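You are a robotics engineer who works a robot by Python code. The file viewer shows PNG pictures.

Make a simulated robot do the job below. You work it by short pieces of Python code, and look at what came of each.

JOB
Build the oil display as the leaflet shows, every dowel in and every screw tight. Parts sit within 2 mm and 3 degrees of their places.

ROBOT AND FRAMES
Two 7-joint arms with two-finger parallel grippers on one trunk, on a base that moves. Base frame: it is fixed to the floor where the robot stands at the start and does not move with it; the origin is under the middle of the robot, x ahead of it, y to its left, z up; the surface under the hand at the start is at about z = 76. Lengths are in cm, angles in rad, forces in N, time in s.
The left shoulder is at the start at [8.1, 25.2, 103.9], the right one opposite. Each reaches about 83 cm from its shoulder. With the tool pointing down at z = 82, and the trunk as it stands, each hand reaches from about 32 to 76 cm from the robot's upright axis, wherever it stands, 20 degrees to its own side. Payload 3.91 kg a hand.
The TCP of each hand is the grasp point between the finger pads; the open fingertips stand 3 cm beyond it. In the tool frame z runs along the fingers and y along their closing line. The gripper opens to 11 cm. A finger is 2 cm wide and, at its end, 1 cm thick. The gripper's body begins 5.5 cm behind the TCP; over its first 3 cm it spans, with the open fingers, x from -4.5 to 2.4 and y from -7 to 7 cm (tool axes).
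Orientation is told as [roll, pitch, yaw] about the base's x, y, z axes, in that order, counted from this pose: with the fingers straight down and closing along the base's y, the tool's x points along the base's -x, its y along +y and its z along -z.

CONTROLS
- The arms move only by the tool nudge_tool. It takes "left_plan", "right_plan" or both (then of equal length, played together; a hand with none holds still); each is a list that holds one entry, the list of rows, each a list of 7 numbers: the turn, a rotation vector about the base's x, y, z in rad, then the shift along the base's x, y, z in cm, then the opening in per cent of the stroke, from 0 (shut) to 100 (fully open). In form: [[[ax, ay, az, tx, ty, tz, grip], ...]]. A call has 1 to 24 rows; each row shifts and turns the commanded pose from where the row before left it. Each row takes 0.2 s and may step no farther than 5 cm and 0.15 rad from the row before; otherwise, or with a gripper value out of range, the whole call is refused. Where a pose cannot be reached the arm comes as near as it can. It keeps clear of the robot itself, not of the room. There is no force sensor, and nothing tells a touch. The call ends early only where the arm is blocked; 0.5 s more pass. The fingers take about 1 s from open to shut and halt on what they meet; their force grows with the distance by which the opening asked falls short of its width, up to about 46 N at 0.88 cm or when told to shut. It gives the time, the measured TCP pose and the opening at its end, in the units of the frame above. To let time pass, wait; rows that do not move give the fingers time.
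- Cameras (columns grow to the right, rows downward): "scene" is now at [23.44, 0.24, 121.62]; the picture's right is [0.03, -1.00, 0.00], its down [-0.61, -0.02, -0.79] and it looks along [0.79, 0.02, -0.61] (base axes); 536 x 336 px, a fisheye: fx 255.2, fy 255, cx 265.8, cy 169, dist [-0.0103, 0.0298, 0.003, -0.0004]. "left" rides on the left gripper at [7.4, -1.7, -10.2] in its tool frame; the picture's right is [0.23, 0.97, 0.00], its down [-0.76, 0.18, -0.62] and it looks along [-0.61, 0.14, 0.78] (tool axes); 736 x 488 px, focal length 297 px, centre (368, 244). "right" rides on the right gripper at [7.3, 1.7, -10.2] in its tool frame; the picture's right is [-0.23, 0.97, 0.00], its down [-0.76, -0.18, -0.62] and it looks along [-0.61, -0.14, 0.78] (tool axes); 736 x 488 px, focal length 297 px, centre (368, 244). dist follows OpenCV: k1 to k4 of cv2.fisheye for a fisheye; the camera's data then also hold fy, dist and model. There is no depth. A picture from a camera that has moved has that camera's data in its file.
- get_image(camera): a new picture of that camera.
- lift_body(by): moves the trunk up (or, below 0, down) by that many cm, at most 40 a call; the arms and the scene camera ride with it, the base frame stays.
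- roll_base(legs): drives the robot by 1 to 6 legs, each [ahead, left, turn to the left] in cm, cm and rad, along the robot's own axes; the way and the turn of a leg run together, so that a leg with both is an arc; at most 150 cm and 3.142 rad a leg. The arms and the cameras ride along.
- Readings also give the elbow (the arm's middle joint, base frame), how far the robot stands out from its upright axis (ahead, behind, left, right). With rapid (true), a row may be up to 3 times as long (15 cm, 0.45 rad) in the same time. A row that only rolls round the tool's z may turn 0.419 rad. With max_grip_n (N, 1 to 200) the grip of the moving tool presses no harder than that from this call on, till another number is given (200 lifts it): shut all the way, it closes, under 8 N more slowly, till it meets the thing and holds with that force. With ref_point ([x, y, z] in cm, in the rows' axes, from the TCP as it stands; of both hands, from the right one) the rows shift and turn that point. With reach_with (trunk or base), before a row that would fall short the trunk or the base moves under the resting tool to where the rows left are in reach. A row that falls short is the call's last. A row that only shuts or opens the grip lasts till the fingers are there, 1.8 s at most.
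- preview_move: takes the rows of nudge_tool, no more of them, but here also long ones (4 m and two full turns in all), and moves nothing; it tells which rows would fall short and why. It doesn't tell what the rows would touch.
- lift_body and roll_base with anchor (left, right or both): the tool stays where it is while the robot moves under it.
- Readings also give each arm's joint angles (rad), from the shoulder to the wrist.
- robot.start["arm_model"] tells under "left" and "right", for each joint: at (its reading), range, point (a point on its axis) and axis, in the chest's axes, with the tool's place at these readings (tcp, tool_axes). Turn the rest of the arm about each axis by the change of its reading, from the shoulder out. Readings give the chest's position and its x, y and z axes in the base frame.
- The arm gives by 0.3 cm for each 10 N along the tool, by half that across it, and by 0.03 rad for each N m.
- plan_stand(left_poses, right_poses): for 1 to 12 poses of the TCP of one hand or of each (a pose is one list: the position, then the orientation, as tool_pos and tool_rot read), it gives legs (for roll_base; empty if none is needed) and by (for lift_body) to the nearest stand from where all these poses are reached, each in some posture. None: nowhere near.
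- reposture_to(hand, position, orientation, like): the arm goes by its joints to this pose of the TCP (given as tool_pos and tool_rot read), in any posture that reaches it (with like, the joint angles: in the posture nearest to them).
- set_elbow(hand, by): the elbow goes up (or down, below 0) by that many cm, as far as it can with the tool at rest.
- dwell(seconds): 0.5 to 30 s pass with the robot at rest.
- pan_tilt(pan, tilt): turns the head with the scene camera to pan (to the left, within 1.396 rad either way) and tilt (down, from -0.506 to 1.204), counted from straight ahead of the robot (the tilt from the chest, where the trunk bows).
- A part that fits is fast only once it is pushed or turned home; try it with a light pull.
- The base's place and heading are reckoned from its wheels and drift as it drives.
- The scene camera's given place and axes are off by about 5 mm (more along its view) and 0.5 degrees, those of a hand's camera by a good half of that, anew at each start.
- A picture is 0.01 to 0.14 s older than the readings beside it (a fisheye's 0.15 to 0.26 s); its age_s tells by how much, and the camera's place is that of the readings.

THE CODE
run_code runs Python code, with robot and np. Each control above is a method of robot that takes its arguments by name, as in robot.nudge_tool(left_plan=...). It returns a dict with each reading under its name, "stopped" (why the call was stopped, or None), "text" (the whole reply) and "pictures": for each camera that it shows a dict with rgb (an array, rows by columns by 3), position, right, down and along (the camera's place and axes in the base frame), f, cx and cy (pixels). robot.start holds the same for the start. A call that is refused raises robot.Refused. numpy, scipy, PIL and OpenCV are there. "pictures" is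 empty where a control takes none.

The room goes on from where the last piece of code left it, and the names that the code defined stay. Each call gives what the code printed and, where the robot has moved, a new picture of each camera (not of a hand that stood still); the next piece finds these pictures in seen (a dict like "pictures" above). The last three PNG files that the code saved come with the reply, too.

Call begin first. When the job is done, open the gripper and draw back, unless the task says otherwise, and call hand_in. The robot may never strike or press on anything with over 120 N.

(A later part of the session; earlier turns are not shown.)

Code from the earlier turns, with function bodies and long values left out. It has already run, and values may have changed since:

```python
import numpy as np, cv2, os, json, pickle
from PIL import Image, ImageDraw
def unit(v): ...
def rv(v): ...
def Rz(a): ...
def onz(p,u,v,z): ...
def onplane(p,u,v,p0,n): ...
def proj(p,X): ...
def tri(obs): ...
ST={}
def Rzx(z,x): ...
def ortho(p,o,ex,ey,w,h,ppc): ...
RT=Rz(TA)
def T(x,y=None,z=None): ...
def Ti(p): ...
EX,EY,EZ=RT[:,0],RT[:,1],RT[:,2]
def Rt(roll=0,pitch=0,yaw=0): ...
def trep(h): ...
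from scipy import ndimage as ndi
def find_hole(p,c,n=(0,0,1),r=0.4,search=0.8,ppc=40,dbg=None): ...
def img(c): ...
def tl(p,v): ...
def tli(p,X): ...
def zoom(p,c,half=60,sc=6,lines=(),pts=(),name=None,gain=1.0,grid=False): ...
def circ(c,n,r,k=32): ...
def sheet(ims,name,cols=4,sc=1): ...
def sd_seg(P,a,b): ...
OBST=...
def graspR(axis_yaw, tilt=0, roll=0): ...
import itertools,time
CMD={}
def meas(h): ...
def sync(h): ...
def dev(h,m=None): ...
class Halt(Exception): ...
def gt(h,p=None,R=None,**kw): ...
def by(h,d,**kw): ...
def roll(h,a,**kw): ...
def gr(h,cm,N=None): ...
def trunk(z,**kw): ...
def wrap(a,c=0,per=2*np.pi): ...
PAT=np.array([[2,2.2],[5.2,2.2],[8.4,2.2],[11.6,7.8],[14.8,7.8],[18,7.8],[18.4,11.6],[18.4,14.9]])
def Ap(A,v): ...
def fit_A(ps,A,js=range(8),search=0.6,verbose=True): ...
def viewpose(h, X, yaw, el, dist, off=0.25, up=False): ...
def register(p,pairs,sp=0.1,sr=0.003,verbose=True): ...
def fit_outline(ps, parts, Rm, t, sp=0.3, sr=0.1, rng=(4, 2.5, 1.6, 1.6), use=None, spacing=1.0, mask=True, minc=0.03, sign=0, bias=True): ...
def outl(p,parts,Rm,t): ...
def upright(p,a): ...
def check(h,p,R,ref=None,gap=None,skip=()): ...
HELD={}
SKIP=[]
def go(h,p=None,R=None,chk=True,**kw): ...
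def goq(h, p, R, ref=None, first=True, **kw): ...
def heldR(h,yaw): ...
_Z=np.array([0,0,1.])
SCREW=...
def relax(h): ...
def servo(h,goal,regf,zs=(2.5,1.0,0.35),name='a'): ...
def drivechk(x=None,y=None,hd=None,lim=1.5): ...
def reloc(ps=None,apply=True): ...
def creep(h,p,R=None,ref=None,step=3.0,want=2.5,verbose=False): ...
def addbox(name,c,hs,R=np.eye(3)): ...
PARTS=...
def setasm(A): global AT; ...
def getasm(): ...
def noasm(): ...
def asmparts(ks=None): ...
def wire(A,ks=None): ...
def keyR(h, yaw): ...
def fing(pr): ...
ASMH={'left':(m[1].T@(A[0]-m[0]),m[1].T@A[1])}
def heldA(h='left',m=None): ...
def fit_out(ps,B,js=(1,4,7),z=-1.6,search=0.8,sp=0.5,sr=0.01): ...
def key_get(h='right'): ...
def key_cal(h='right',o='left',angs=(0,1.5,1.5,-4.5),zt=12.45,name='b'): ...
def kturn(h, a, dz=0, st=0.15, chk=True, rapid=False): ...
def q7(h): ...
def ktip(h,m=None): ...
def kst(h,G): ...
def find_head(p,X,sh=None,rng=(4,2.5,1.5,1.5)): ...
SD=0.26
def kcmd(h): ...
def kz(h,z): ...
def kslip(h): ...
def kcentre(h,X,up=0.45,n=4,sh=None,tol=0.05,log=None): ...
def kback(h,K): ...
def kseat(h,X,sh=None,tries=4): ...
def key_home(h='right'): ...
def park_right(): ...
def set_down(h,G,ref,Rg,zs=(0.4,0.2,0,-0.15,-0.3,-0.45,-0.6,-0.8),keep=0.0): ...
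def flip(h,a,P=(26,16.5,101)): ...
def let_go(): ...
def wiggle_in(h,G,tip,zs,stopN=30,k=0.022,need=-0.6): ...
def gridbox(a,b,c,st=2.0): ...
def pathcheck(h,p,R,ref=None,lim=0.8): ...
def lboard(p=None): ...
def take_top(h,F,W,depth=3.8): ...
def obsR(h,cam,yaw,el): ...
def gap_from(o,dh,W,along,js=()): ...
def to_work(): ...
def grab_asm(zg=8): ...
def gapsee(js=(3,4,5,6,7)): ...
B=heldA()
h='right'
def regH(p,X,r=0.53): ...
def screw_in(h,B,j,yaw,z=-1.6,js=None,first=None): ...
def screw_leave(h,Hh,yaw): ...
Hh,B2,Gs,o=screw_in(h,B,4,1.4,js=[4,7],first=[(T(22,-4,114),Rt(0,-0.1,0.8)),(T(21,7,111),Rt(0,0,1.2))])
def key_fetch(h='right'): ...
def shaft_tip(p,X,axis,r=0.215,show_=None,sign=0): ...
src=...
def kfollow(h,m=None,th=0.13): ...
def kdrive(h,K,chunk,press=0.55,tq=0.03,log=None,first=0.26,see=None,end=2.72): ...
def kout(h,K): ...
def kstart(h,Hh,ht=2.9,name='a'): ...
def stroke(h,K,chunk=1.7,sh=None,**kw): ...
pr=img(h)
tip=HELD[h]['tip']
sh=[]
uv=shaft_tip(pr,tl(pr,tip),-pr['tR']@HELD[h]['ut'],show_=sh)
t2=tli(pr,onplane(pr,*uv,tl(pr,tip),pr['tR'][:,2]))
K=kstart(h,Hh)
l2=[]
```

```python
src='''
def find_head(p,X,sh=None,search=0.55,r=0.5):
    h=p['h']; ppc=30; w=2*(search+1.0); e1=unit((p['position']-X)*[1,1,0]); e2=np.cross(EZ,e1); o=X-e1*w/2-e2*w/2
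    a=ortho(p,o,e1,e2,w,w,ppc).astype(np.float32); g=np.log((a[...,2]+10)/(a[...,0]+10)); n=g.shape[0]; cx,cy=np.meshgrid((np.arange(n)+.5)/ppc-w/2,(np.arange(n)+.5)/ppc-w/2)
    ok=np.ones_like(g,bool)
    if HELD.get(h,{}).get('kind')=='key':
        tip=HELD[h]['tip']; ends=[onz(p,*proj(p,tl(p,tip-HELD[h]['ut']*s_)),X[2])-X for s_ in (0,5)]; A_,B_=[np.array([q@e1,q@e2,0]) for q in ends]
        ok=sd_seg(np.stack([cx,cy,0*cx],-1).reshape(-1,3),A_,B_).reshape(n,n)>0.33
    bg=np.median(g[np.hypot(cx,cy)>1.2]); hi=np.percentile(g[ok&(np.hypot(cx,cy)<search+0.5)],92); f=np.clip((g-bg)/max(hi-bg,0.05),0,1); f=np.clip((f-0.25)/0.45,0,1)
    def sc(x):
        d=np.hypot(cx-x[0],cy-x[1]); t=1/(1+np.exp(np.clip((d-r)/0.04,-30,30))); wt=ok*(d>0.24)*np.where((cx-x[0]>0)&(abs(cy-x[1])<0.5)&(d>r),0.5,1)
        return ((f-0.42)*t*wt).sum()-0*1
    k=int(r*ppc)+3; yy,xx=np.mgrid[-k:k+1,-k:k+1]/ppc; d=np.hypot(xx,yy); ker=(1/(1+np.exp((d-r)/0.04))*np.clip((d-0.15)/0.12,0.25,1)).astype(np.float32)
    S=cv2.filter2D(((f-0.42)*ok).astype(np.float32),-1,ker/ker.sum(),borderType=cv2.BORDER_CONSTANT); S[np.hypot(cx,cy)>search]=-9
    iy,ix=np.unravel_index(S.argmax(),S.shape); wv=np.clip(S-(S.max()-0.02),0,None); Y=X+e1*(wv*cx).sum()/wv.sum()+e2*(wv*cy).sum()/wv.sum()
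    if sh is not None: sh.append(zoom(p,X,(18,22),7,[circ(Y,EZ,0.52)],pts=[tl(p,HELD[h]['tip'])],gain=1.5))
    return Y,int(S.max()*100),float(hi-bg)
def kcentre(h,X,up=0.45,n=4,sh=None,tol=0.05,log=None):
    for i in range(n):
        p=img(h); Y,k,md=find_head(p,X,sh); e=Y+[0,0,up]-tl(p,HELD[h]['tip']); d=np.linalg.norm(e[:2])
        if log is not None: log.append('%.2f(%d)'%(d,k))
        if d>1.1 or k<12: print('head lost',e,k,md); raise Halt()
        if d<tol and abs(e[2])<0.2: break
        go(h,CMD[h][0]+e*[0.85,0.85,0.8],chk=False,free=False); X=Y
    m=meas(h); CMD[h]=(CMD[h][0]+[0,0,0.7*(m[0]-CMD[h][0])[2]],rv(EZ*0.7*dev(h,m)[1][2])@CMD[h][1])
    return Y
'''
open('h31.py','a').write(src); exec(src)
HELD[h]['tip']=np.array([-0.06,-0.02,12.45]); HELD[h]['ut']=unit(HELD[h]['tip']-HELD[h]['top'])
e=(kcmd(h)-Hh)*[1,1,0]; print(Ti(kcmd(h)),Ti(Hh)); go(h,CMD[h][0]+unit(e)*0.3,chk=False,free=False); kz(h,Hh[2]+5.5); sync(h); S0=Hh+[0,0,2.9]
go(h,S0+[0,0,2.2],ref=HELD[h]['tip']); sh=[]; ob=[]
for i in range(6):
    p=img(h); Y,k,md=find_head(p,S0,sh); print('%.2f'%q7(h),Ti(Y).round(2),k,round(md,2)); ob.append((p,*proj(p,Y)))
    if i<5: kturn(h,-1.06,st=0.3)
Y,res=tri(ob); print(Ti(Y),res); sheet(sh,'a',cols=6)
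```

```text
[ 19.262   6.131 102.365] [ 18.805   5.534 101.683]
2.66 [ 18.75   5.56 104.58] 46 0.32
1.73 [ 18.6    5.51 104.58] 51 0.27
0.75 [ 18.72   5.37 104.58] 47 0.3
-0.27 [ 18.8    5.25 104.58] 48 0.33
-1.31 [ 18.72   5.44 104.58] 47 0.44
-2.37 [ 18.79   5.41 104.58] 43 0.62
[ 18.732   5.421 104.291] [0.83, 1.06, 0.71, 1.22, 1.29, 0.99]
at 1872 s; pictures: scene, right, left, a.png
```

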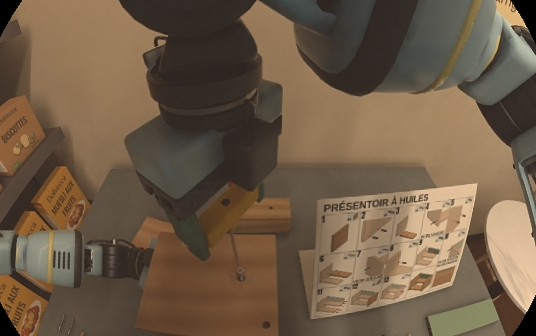

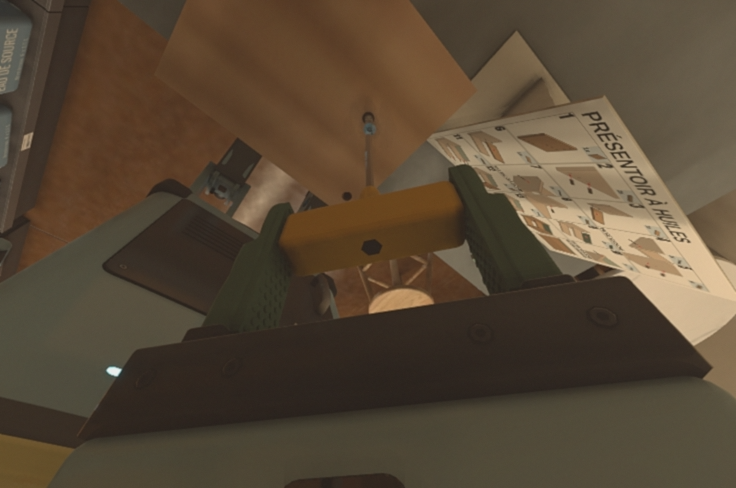

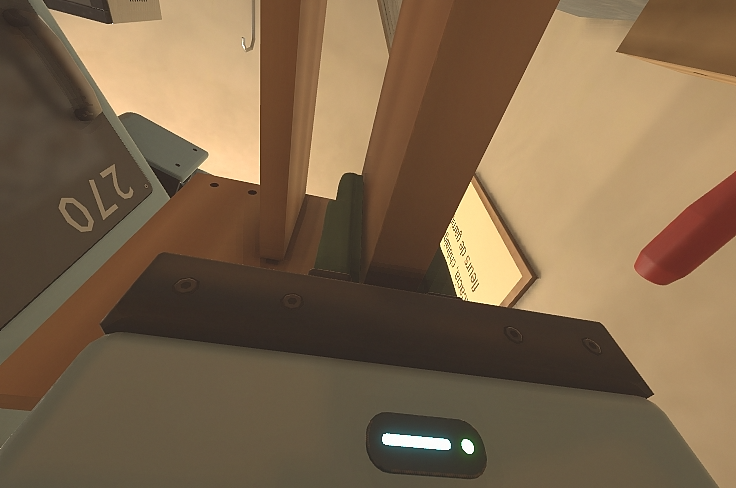

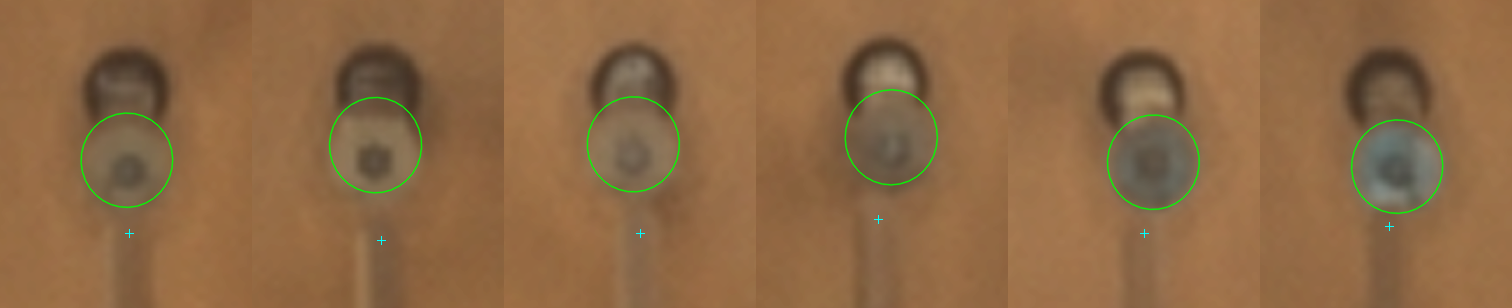

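```python
src='''
def find_head(p,X,sh=None,search=0.55,r=0.51):
    h=p['h']; ppc=40; w=2*(search+1.0); e1=unit((p['position']-X)*[1,1,0]); e2=np.cross(EZ,e1); o=X-e1*w/2-e2*w/2
    a=ortho(p,o,e1,e2,w,w,ppc).astype(np.float32); g=np.log((a[...,2]+10)/(a[...,0]+10)); n=g.shape[0]; cx,cy=np.meshgrid((np.arange(n)+.5)/ppc-w/2,(np.arange(n)+.5)/ppc-w/2)
    ok=np.ones_like(g,bool)
    if HELD.get(h,{}).get('kind')=='key':
        tip=HELD[h]['tip']; ends=[onz(p,*proj(p,tl(p,tip-HELD[h]['ut']*s_)),X[2])-X for s_ in (0,5)]; A_,B_=[np.array([q@e1,q@e2,0]) for q in ends]
        ok=sd_seg(np.stack([cx,cy,0*cx],-1).reshape(-1,3),A_,B_).reshape(n,n)>0.3
    bg=np.median(g[np.hypot(cx,cy)>1.2]); hi=np.percentile(g[ok&(np.hypot(cx,cy)<search+0.5)],92); f=np.tanh(np.clip(g-bg,0,None)/max(0.8*(hi-bg),0.1)).astype(np.float32); okf=ok.astype(np.float32)
    k=int((r+0.3)*ppc); yy,xx=np.mgrid[-k:k+1,-k:k+1]/ppc; d=np.hypot(xx,yy); an=np.arctan2(yy,xx); S=0; Wt=0; cv=lambda im,ker:cv2.filter2D(im,-1,ker.astype(np.float32),borderType=cv2.BORDER_CONSTANT)
    for a0 in np.radians([-180,-150,-120,-90,-62,62,90,120,150]):
        sec=abs(wrap(an-a0))<np.radians(15); ki=sec*np.exp(-((d-r+0.12)/0.09)**2); ko=sec*np.exp(-((d-r-0.12)/0.09)**2); wi=cv(okf,ki/ki.sum()); wo=cv(okf,ko/ko.sum()); ww=np.clip(np.minimum(wi,wo),0,1)
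        S=S+ww*(cv(f*okf,ki/ki.sum())/(wi+1e-3)-cv(f*okf,ko/ko.sum())/(wo+1e-3)); Wt=Wt+ww
    S=S/(Wt+0.7); S[np.hypot(cx,cy)>search]=-9; wv=np.clip(S-0.95*S.max(),0,None); Y=X+e1*(wv*cx).sum()/wv.sum()+e2*(wv*cy).sum()/wv.sum()
    if sh is not None: sh.append(zoom(p,X,(18,22),7,[circ(Y,EZ,0.52)],pts=[tl(p,HELD[h]['tip']),Y],gain=1.5))
    return Y,int(S.max()*100),float(hi-bg)
'''
open('h31.py','a').write(src); exec(src)
sh=[]; ob2=[]
for p,_,_ in ob:
    Y,k,md=find_head(p,S0,sh); print(Ti(Y).round(2),k,round(md,2)); ob2.append((p,*proj(p,Y)))
Y,res=tri(ob2); print(Ti(Y),res); sheet(sh,'a',cols=6)
```

```text
[ 18.78   5.43 104.58] 42 0.32
[ 18.76   5.45 104.58] 47 0.27
[ 18.83   5.46 104.58] 44 0.31
[ 18.76   5.36 104.58] 38 0.33
[ 18.67   5.45 104.58] 52 0.44
[ 18.77   5.37 104.58] 52 0.62
[ 18.762   5.42  104.658] [0.39, 0.58, 0.75, 1.05, 0.98, 0.47]
at 1872 s; pictures: a.png
```

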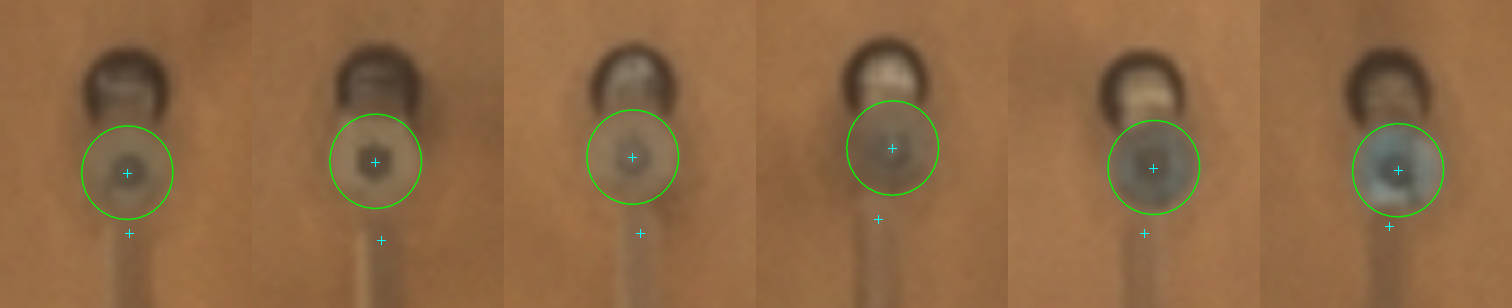

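```python
src='''
def kstart(h,Hh,ht=2.95,name='a'):
    tip=HELD[h]['tip']; S0=Hh+[0,0,ht]; sh=[]; lg=[]; z=Ti(S0)[2]+4; cur=Ti(kcmd(h))
    if np.linalg.norm(cur[:2]-Ti(S0)[:2])>12: gt(h,[cur[0]-2,cur[1],z+1],keyR(h,1.57),ref=tip); go(h,S0+[0,0,4],ref=tip)
    elif np.linalg.norm(cur[:2]-Ti(S0)[:2])>1: by(h,[0,0,z-cur[2]]); go(h,S0+[0,0,4],ref=tip)
    kturn(h,-2.7-q7(h),st=0.3); sync(h); go(h,S0+[0,0,2.2],rv(np.cross(CMD[h][1]@HELD[h]['ut'],-EZ))@CMD[h][1],ref=tip); SKIP[:]=list(PARTS)+['screw']
    Y=kcentre(h,S0,up=1.3,sh=sh,log=lg,n=2); Y=kcentre(h,Y,up=0.5,sh=sh,log=lg); zs=[]
    for z in (0.1,-0.15,-0.4,-0.65,-0.9):
        kz(h,Y[2]+z); a=ktip(h)[2]-Y[2]; zs.append(round(float(a),2))
        if a-z>0.22: break
    else: print('no head met',zs); sheet(sh,name,cols=5,sc=0.8); raise Halt()
    for i in range(5): kturn(h,0.21); zs.append(round(float(ktip(h)[2]-Y[2]),2))
    kz(h,Y[2]+min(zs)-0.5); a=ktip(h)[2]; p=img(h); Y2,k,md=find_head(p,np.r_[Y[:2],a+SD],sh); off=tli(p,Y2-[0,0,SD])-tip
    print(lg,zs,'bottom %.2f'%(a-Y[2]),'socket-tip',off.round(2),k); sheet(sh,name,cols=5,sc=0.8)
    if np.linalg.norm(off[:2])>0.17 or a-Y[2]<-0.7: raise Halt()
    return dict(head=np.r_[Y[:2],a+SD],face=Hh[2],turn=0.0)
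'''
open('h31.py','a').write(src); exec(src)
HELD[h]['tip']=np.array([-0.06,-0.06,12.45]); HELD[h]['ut']=unit(HELD[h]['tip']-HELD[h]['top'])
Hh=np.r_[Y[:2],Hh[2]]; K=kstart(h,Hh); l2=[]; kdrive(h,K,1.2,log=l2); print(l2)
```

```text
['0.05(50)', '0.05(49)', '0.08(48)', '0.01(47)', '0.06(50)', '0.06(50)'] [0.19, -0.16, -0.26, -0.28, -0.28, -0.29, -0.29, -0.29, -0.34] bottom -0.35 socket-tip [0.04 0.08 0.  ] 46
['2.89/0.000/0.13', '2.84/0.007/0.07', '2.81/0.006/0.03', '2.65/0.007/0.10', '2.58/0.007/0.11']
at 1892 s; pictures: scene, right, left, a.png
```

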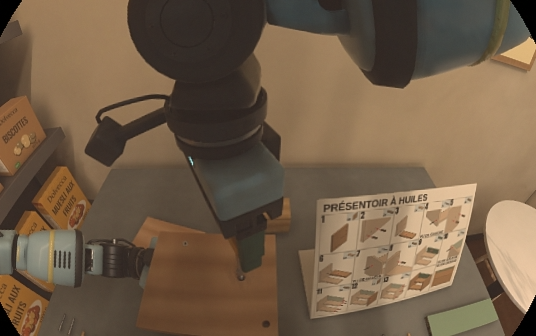

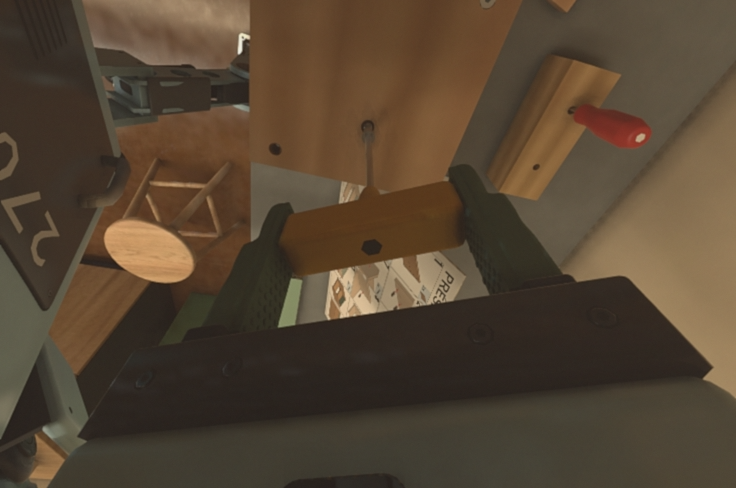

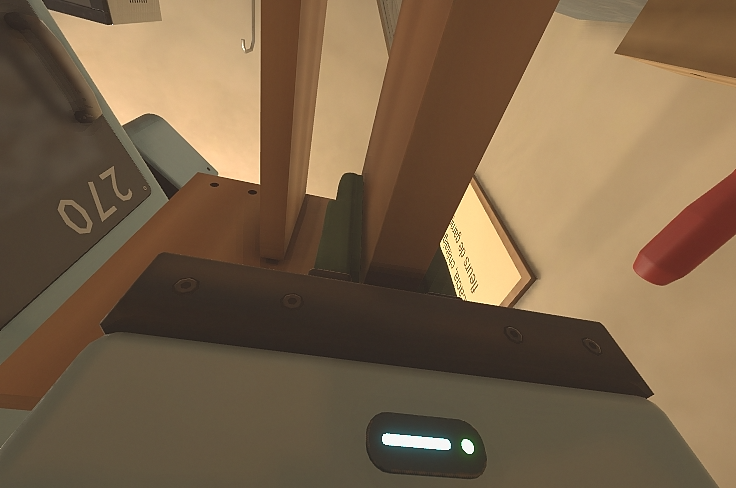

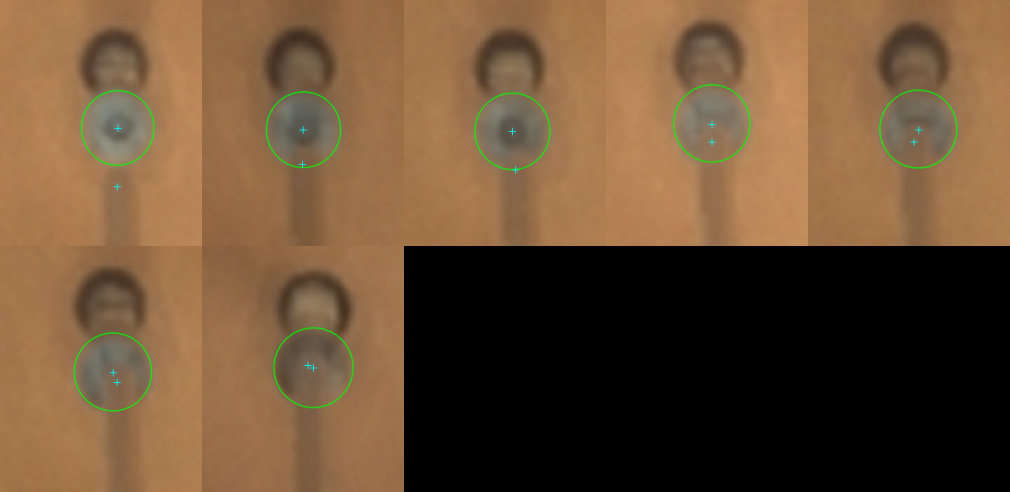

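```python
src='''
def kseat(h,X,sh=None,tries=4):
    log=[]
    for tr in range(tries):
        Y=kcentre(h,X,sh=sh,log=log,tol=0.065); kz(h,X[2]-0.15); kz(h,X[2]-0.55); z=ktip(h)[2]-X[2]
        for j in range(3):
            if z<-0.12: break
            kturn(h,0.13); z=ktip(h)[2]-X[2]
        log.append('z%.2f'%z)
        if z<-0.12:
            p=img(h); Y2,k,md=find_head(p,np.r_[Y[:2],tl(p,HELD[h]['tip'])[2]+SD]); off=(tli(p,Y2-[0,0,SD])-HELD[h]['tip'])*[1,1,0]
            if np.linalg.norm(off)<0.25:
                if k>30: HELD[h]['tip']=HELD[h]['tip']+0.3*off
                log.append('o%.2f,%.2f'%tuple(off[:2])); return Y,log
            log.append('off%.2f'%np.linalg.norm(off))
        X=Y; kout(h,dict(head=X))
        if q7(h)>-1.85: kturn(h,-np.pi/3)
    print('no seat',log); raise Halt()
def strokes(h,K,n,stop=0.55,tq=0.06):
    sh=[]
    for i in range(n):
        if K['head'][2]-K['face']<stop: break
        s1=[]; r=stroke(h,K,sh=s1,tq=tq); sh.append(s1[-1])
        if r: break
    print('left',[np.round(x,3) for x in dev('left',meas('left'))],'gaps',ST['left_finger_gap'],ST['right_finger_gap'],'tip',HELD[h]['tip'].round(2),kslip(h)[0])
    if sh: sheet(sh,'a',cols=6,sc=0.8)
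'''
open('h31.py','a').write(src); exec(src)
HELD[h]['tip']=HELD[h]['tip']+[0.03,0.05,0]; strokes(h,K,4)
```

```text
['0.12(49)', '0.12(52)', '0.03(50)', 'z-0.24', 'o0.05,-0.01'] 2.68/0.010/0.10 2.59/0.010/0.13 2.53/0.011/0.11 2.37/0.007/0.10 turns 1.6 48s
['0.02(48)', '0.08(45)', '0.05(50)', 'z-0.22', 'o0.03,0.01'] 2.36/0.013/0.19 2.37/0.018/0.07 2.22/0.014/0.09 2.17/0.014/0.03 turns 2.4 48s
['0.15(49)', '0.13(49)', '0.04(49)', 'z-0.27', 'o0.01,-0.00'] 2.20/0.018/0.10 2.05/0.015/0.08 1.98/0.014/0.03 1.97/0.018/0.05 turns 3.2 48s
['0.12(48)', '0.07(48)', '0.10(49)', '0.06(47)', 'z-0.23', 'o0.02,-0.02'] 1.97/0.020/0.19 1.82/0.020/0.06 1.74/0.020/0.02 1.68/0.017/0.07 turns 4.1 52s
left [array([-0.167, -0.118,  0.309]), array([-0.008,  0.007, -0.005])] gaps 1.62 7.51 tip [ 0.   -0.02 12.45] [-0.02 -0.   -0.  ]
at 1963 s; pictures: scene, right, left, a.png
```

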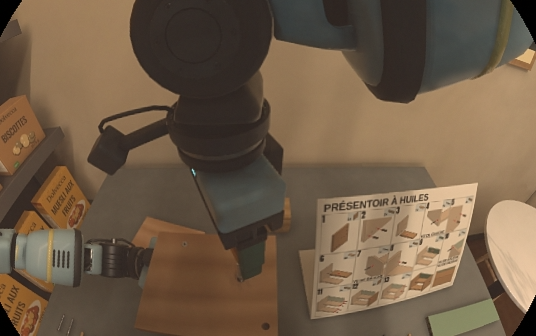

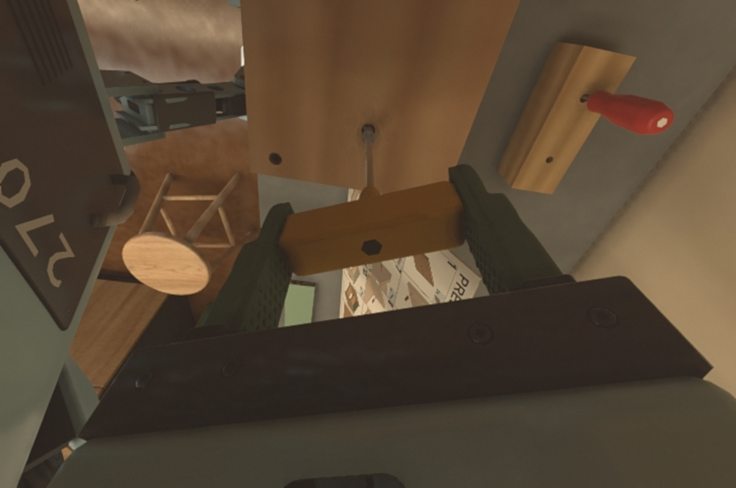

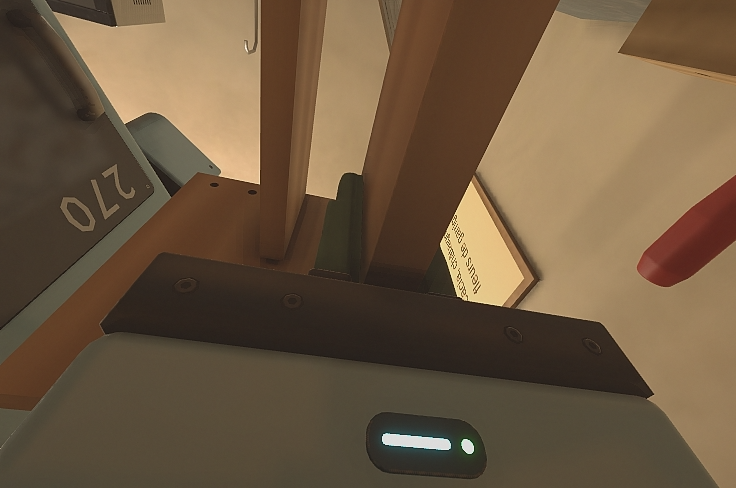

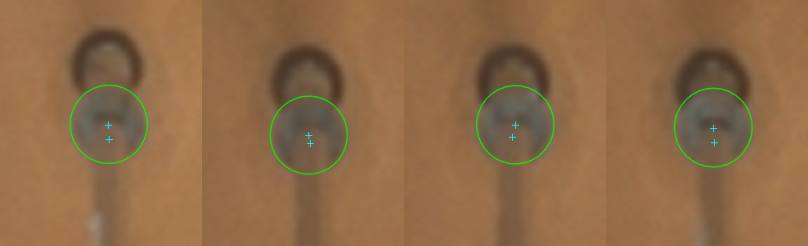

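```python
strokes(h,K,4)
```

```text
['0.18(50)', '0.13(47)', '0.10(46)', '0.05(43)', 'z-0.22', 'o0.01,-0.01'] 1.63/0.021/0.08 1.52/0.024/0.12 1.50/0.020/0.07 1.44/0.025/0.03 turns 4.9 49s
['0.18(46)', '0.09(49)', '0.06(46)', 'z-0.27', 'o0.02,0.02'] 1.39/0.025/0.18 1.38/0.025/0.16 1.25/0.025/0.05 1.16/0.027/0.05 turns 5.8 48s
  resync (array([ 0.223, -0.16 , -0.163]), array([-0.   ,  0.003,  0.   ]))
['0.24(46)', '0.06(48)', 'z-0.24', 'o0.01,-0.02'] 1.11/0.024/0.29 1.13/0.027/0.18 1.03/0.024/0.03 0.80/0.028/0.14 turns 6.6 50s
['0.36(45)', '0.04(43)', 'z-0.20', 'o-0.03,0.00'] 0.88/0.028/0.20 0.79/0.028/0.18 0.73/0.033/0.09 0.67/0.033/0.06 turns 7.5 53s
left [array([-0.106, -0.197,  0.335]), array([-0.009,  0.005, -0.019])] gaps 1.62 7.52 tip [ 0.01 -0.02 12.45] [-0.02 -0.   -0.  ]
at 2039 s; pictures: scene, right, left, a.png
```

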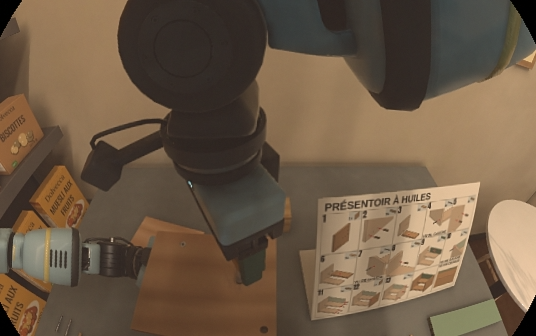

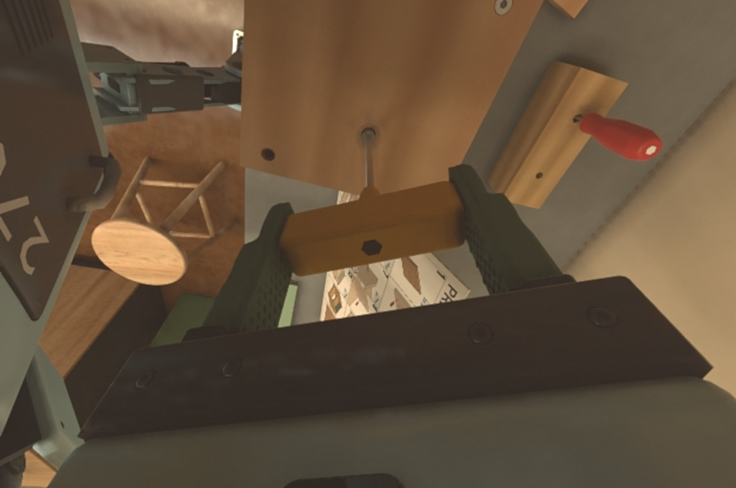

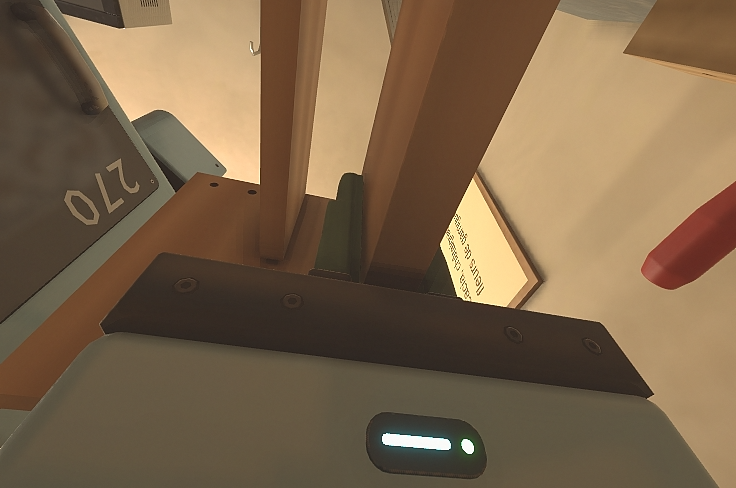

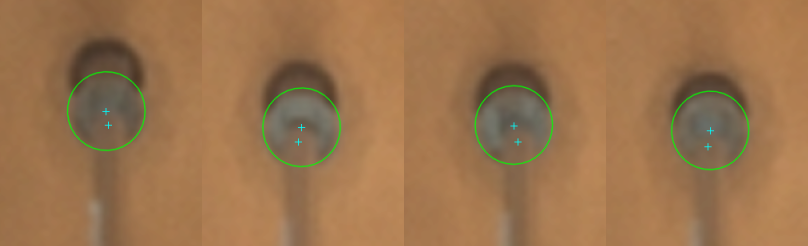

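```python
src='''
def finish(h,K,n=2,chunk=0.39,t1=0.055,t2=0.075,see=None):
    # strokes in small turns; past t1 in still smaller ones; True when the torque t2 is met
    for i in range(n):
        kback(h,K); Y,lg=kseat(h,K['head']); K['head']=np.r_[Y[:2],K['head'][2]]; l2=[]; r=False
        r1=kdrive(h,K,chunk,press=0.7,tq=t1,log=l2,first=0.15,see=see)
        if r1: l2.append('|'); r=K['tq']>t2 or kdrive(h,K,0.131,press=0.85,tq=t2,log=l2,first=0.131,end=2.92)
        print(lg,' '.join(l2),'turns %.1f'%(K['turn']/2/np.pi),'left',dev('left',meas('left'))[1].round(3))
        if r: return True
    return False
'''
open('h31.py','a').write(src); exec(src)
strokes(h,K,2,stop=0.3); kout(h,K) if False else None
pl0=img('left'); by('left',[0,0,-0.15],free=False,chk=False)
r=finish(h,K,1,chunk=0.8); print(r); pl1=img('left')
sheet([zoom(p,[280,235],(50,45),6,gain=1.8) for p in (pl0,pl1)],'b')
```

```text
['0.41(44)', '0.13(47)', '0.04(48)', 'z-0.26', 'o0.04,0.02'] 0.70/0.035/0.18 0.63/0.034/0.26 0.49/0.033/0.22 0.46/0.033/0.06 turns 8.3 51s
['0.36(47)', '0.07(47)', '0.12(47)', '0.02(48)', 'z-0.18', 'o0.02,0.01'] 0.43/0.034/0.30 0.36/0.037/0.20 0.21/0.037/0.17 0.16/0.037/0.12 turns 9.2 53s
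left [array([-0.073, -0.042,  0.222]), array([-0.01 ,  0.004, -0.026])] gaps 1.62 7.52 tip [ 0.03 -0.01 12.45] [-0.03 -0.   -0.  ]
['0.40(50)', '0.11(50)', '0.03(50)', 'z-0.23', 'o0.01,0.01'] 0.18/0.036/0.31 0.14/0.034/0.24 0.07/0.034/0.12 0.08/0.038/0.13 -0.01/0.041/0.08 0.04/0.045/0.16 0.01/0.040/0.06 -0.05/0.046/0.13 turns 10.0 left [-0.008  0.002 -0.032]
False
at 2100 s; pictures: scene, right, left, a.png, b.png
```

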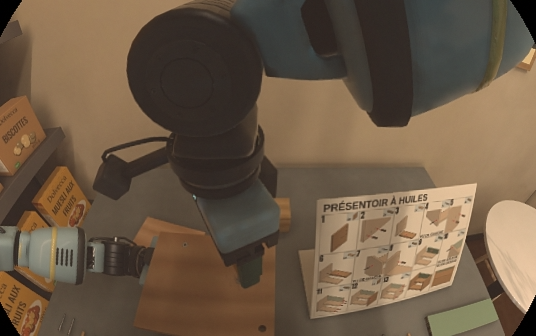

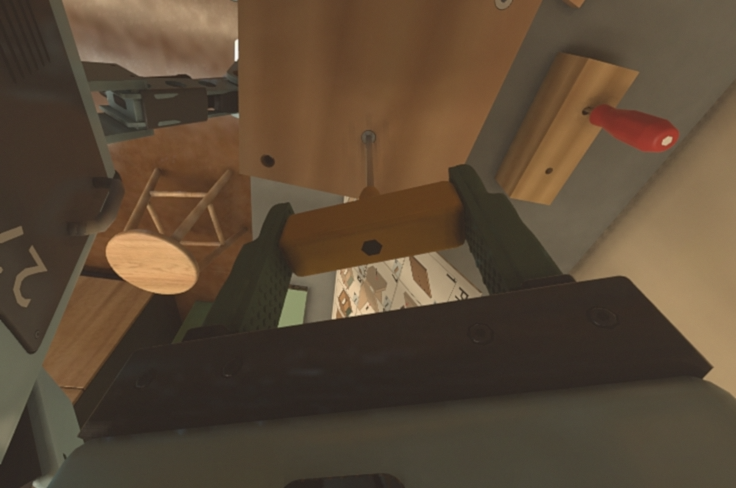

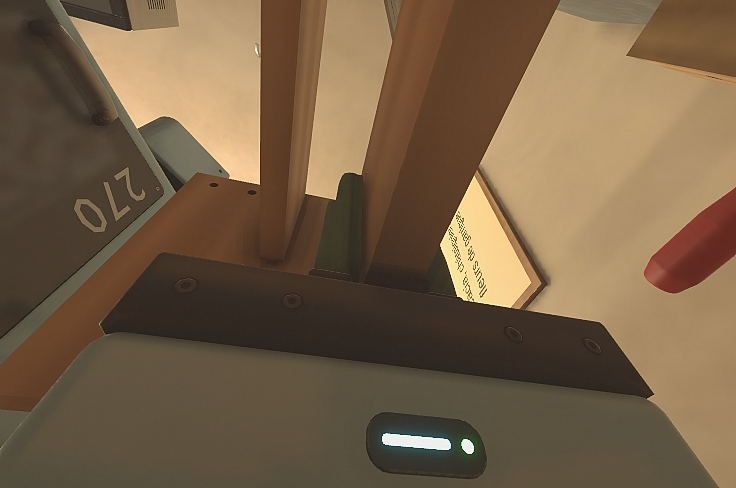

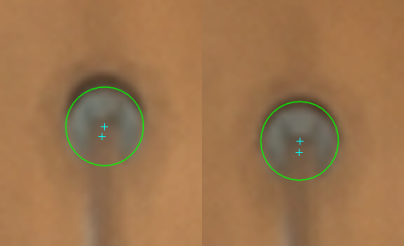

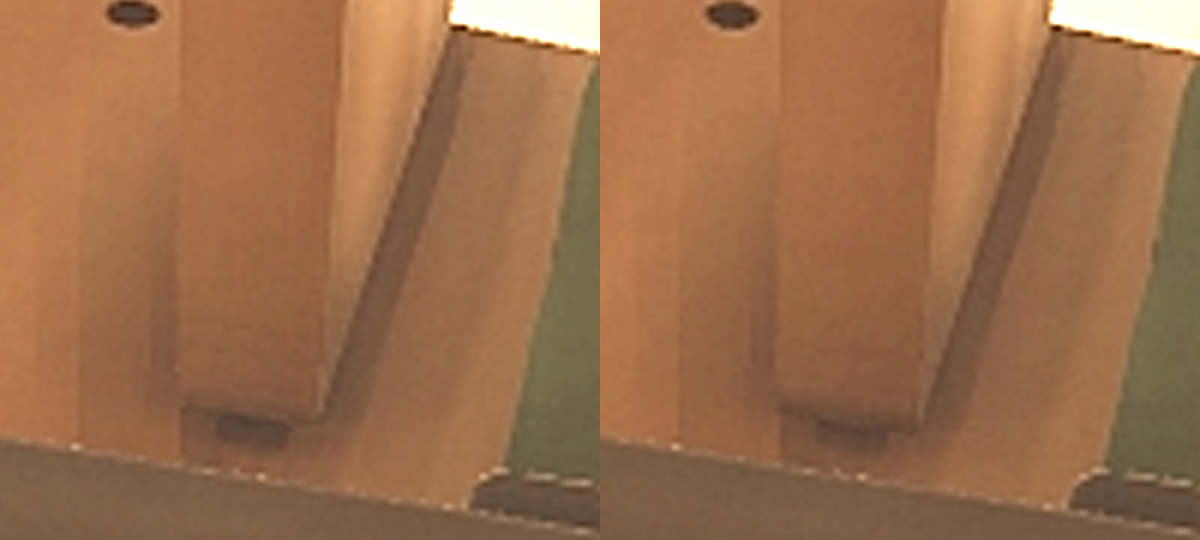

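```python
by('left',[0,0,-0.15],free=False,chk=False)
r=finish(h,K,2); print(r); pl1=img('left')
sheet([zoom(p,[280,235],(50,45),6,gain=1.8) for p in (pl0,pl1)],'b')
```

```text
['0.42(48)', '0.07(51)', '0.05(51)', 'z-0.26', 'o0.01,0.00'] -0.05/0.044/0.30 -0.07/0.042/0.23 -0.07/0.048/0.07 -0.17/0.041/0.12 -0.18/0.049/0.10 -0.12/0.046/0.20 -0.07/0.056/0.10 | -0.10/0.062/0.11 -0.09/0.084/0.20 turns 10.5 left [-0.009 -0.001 -0.06 ]
True
at 2121 s; pictures: scene, right, left, b.png
```

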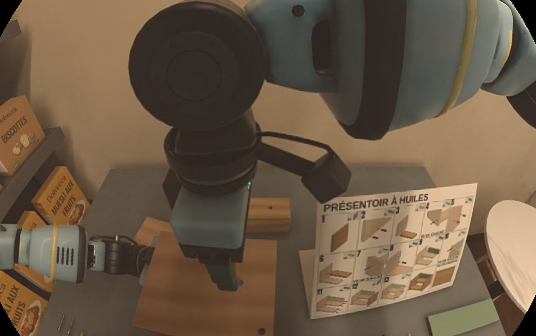

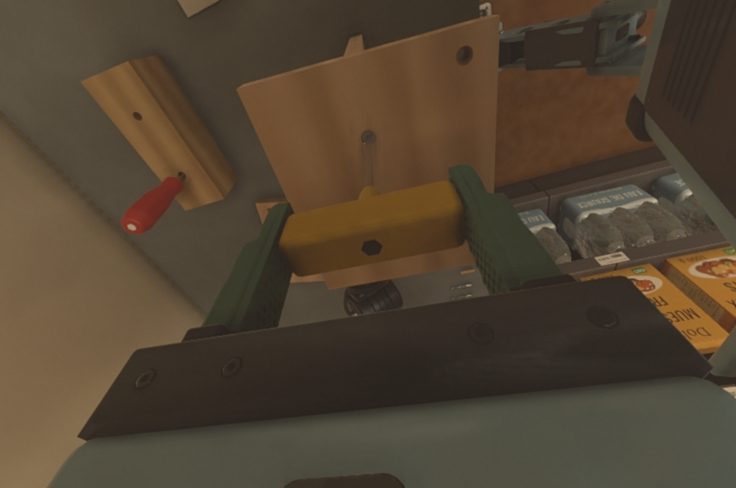

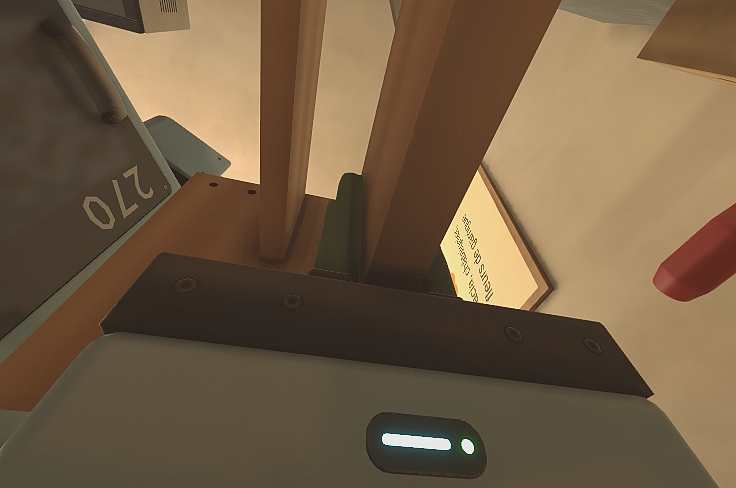

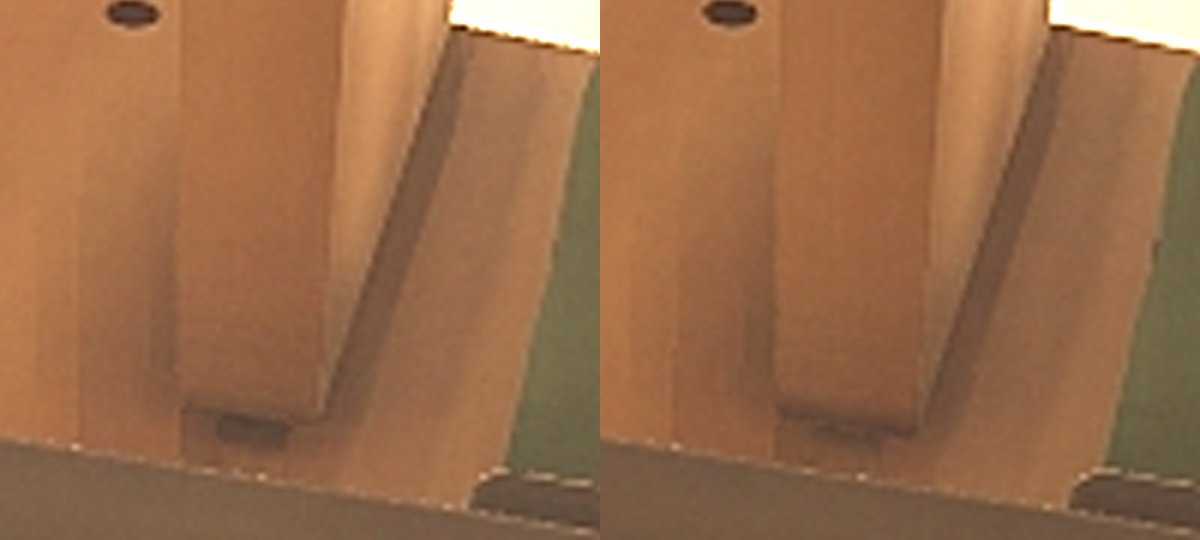

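```python
kout(h,K); by(h,[0,0,1],free=False); sync(h); kturn(h,-0.3-q7(h),st=0.3); sync(h); B=heldA(); print(dev('left',meas('left')))
def ktouch(h,X,n=4):
    tip=HELD[h]['tip']; go(h,X+[0,0,1.6],keyR(h,1.57),ref=tip); go(h,X+[0,0,0.5],ref=tip); o=[]
    for i in range(n):
        kz(h,X[2]-0.7-0.1*(i%2)); o.append(ktip(h)[2])
    kz(h,X[2]+1.6); sync(h); return np.round(o,2),round(float(np.mean(o)),2)
for d,hh in ((13.3,7.8),(3.7,2.2),(16.6,7.8),(7,2.2)):
    X=Ap(B,[d,hh,-1.6]); X[2]=101.5; print(d,hh,ktouch(h,X))
```

```text
(array([-0.138, -0.045,  0.288]), array([-0.007,  0.004, -0.003]))
13.3 7.8 (array([101.5, 101.5, 101.5, 101.5]), 101.5)
3.7 2.2 (array([101.58, 101.57, 101.58, 101.59]), 101.58)
16.6 7.8 (array([101.47, 101.47, 101.47, 101.52]), 101.48)
7 2.2 (array([101.5 , 101.59, 101.59, 101.59]), 101.57)
at 2147 s; pictures: scene, right, left
```

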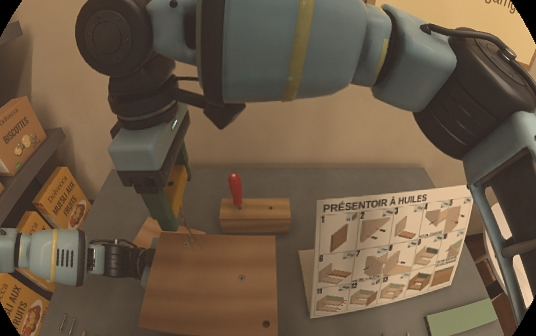

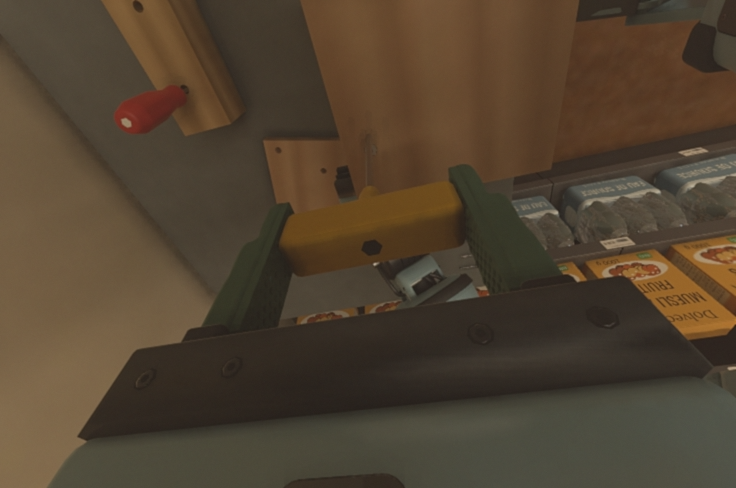

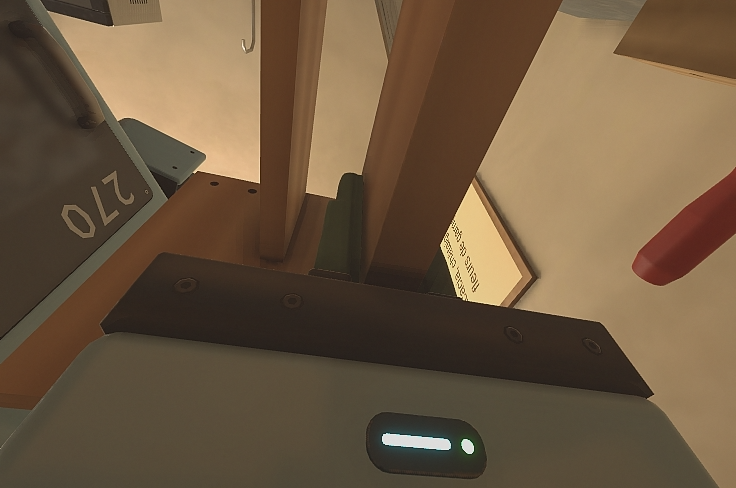

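```python
OBST.pop('screw'); key_home(); park_right(); noasm(); h='left'
by(h,[0,0,1.5],step=1,free=False); print(dev(h)); sync(h); by(h,[0,0,3],step=1.5); flip(h,np.pi,P=(25.5,17,102))
t,Rl=ASMH[h]; gt(h,[14,17,93],step=2.5)
set_down(h,T(6.3,21.7,77.6),t,RT@Rz(-np.pi/2),zs=(0.5,0.3,0.15,0,-0.15,-0.3,-0.45,-0.6)); A=heldA(); print(Ti(A[0]),RT.T@A[1]); let_go()
```

```text
hole [47.136  0.23  83.05 ] 0.52 0.43
  cmd -1.00 at -0.94  1 N [0.07 0.07];  cmd -3.00 at -2.88  3 N [0.01 0.12];  cmd -5.00 at -4.95  1 N [0.02 0.06];  cmd -6.00 at -5.91  2 N [0.1  0.15];  cmd -6.40 at -6.32  2 N [0.01 0.04];
(array([-0.125, -0.054, -0.081]), array([0.005, 0.001, 0.002]))
flip (3.8, 'key') 2.9 0.777
down [(0.5, 0.48), (0.3, 0.29), (0.15, 0.16), (0, 0.01), (-0.15, -0.0), (-0.3, -0.05)] (array([ 0.165,  0.105, -0.108]), array([ 0.003, -0.003, -0.001]))
[ 6.462 21.751 77.521] [[-0.001  1.    -0.004]
 [-1.    -0.001 -0.003]
 [-0.003  0.004  1.   ]]
(8.8, 'store', 'upper', np.float64(0.0))
left T [ 27.973  28.066 112.79 ] [-0.002 -0.35  -0.002] gap 3.62 q [1.906, 1.056, -1.136, 2.276, 1.501, -1.772, 1.185] elb [ 10.401  54.862 120.2  ] t 2190.9
at 2191 s; pictures: scene, right, left
```

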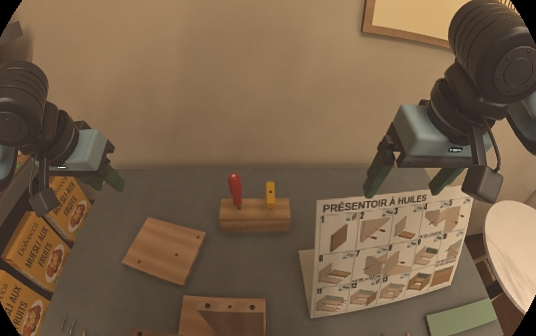

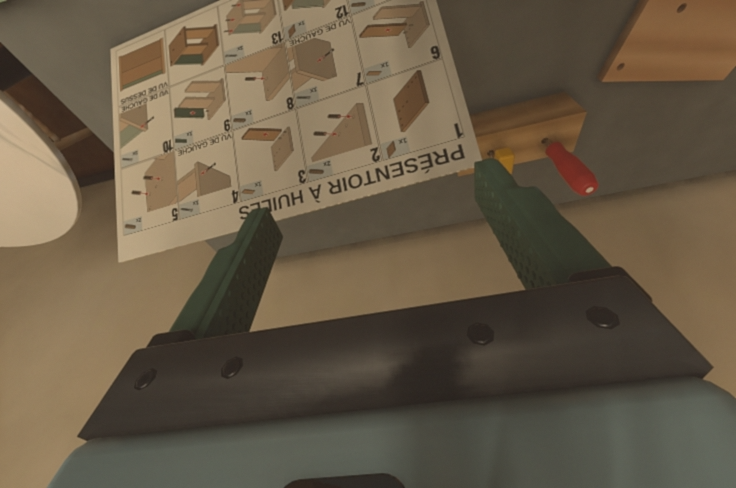

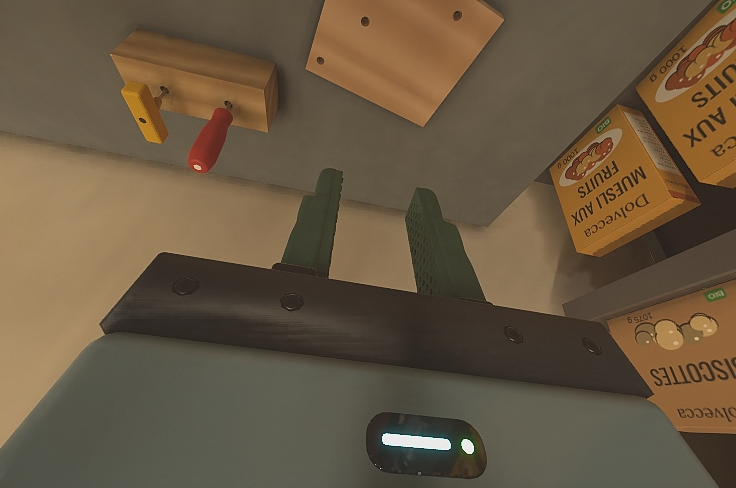

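```python
src='''
def to_pick(y=4.5):
    trunk(119.6) if abs(ST['chest position'][2]-119.6)>1.5 else None
    drivechk(-43,y); trunk(112.6); reloc()
'''
open('h31.py','a').write(src); exec(src)
to_pick(2); h='right'; gr(h,0)
gt(h,[10,-8,101],Rt(0,-0.2,1.2)); p=img(h); A=getasm(); A=fit_A([p],A,js=[6,7]) 
F=fit_outline([p],asmparts(),A[1],A[0],sp=[0.2,0.2,0.02],sr=[0.002,0.002,0.01],spacing=2); print(F['x'].round(3),F['n'],F['med']); A=(F['t']*[1,1,0]+[0,0,77.6],F['R']); setasm(A); print(Ti(A[0]))
z1=zoom(p,[420,170],(200,170),1.5,wire(A),gain=1.3)
X=Ap(A,[14.8,7.8,1.0]); p_,R_=viewpose(h,X,0.7,0.3,26); go(h,p_+[0,0,4],R_); go(h,p_); trep(h)
print(gap_from(h,(14.8,7.8),9.6,'d'),); Image.fromarray(z1).save('b.png')
```

```text
base (array([-42.858,   1.649]), np.float64(-0.02311367270477893)) took 2.4
chest [-37.848   2.084 111.88 ]
reloc [ 0.033  0.235 -0.   ] 431 med 0.22
A [ 6.252 21.907 77.6  ] yaw -1.5671 shift [-0.21   0.156  0.004] n [6, 7] rms 0.0
[ 0.095 -0.049  0.144  0.001  0.003  0.001 -0.084] [251] 0.0943756414385683
[ 6.204 21.812 77.6  ]
right T [ 5.509 -2.432 87.38 ] [-0.01  -1.02   0.703] gap 0.0 q [1.386, 0.67, -1.292, 2.199, 0.316, -0.974, 0.867] elb [-15.057 -42.39   94.23 ] t 2202.2
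(array([ 0.01,  0.  , -0.02]), array([ 0.   , -0.002, -0.   ]))
at 2202 s; pictures: scene, right, left, a.png, b.png
```

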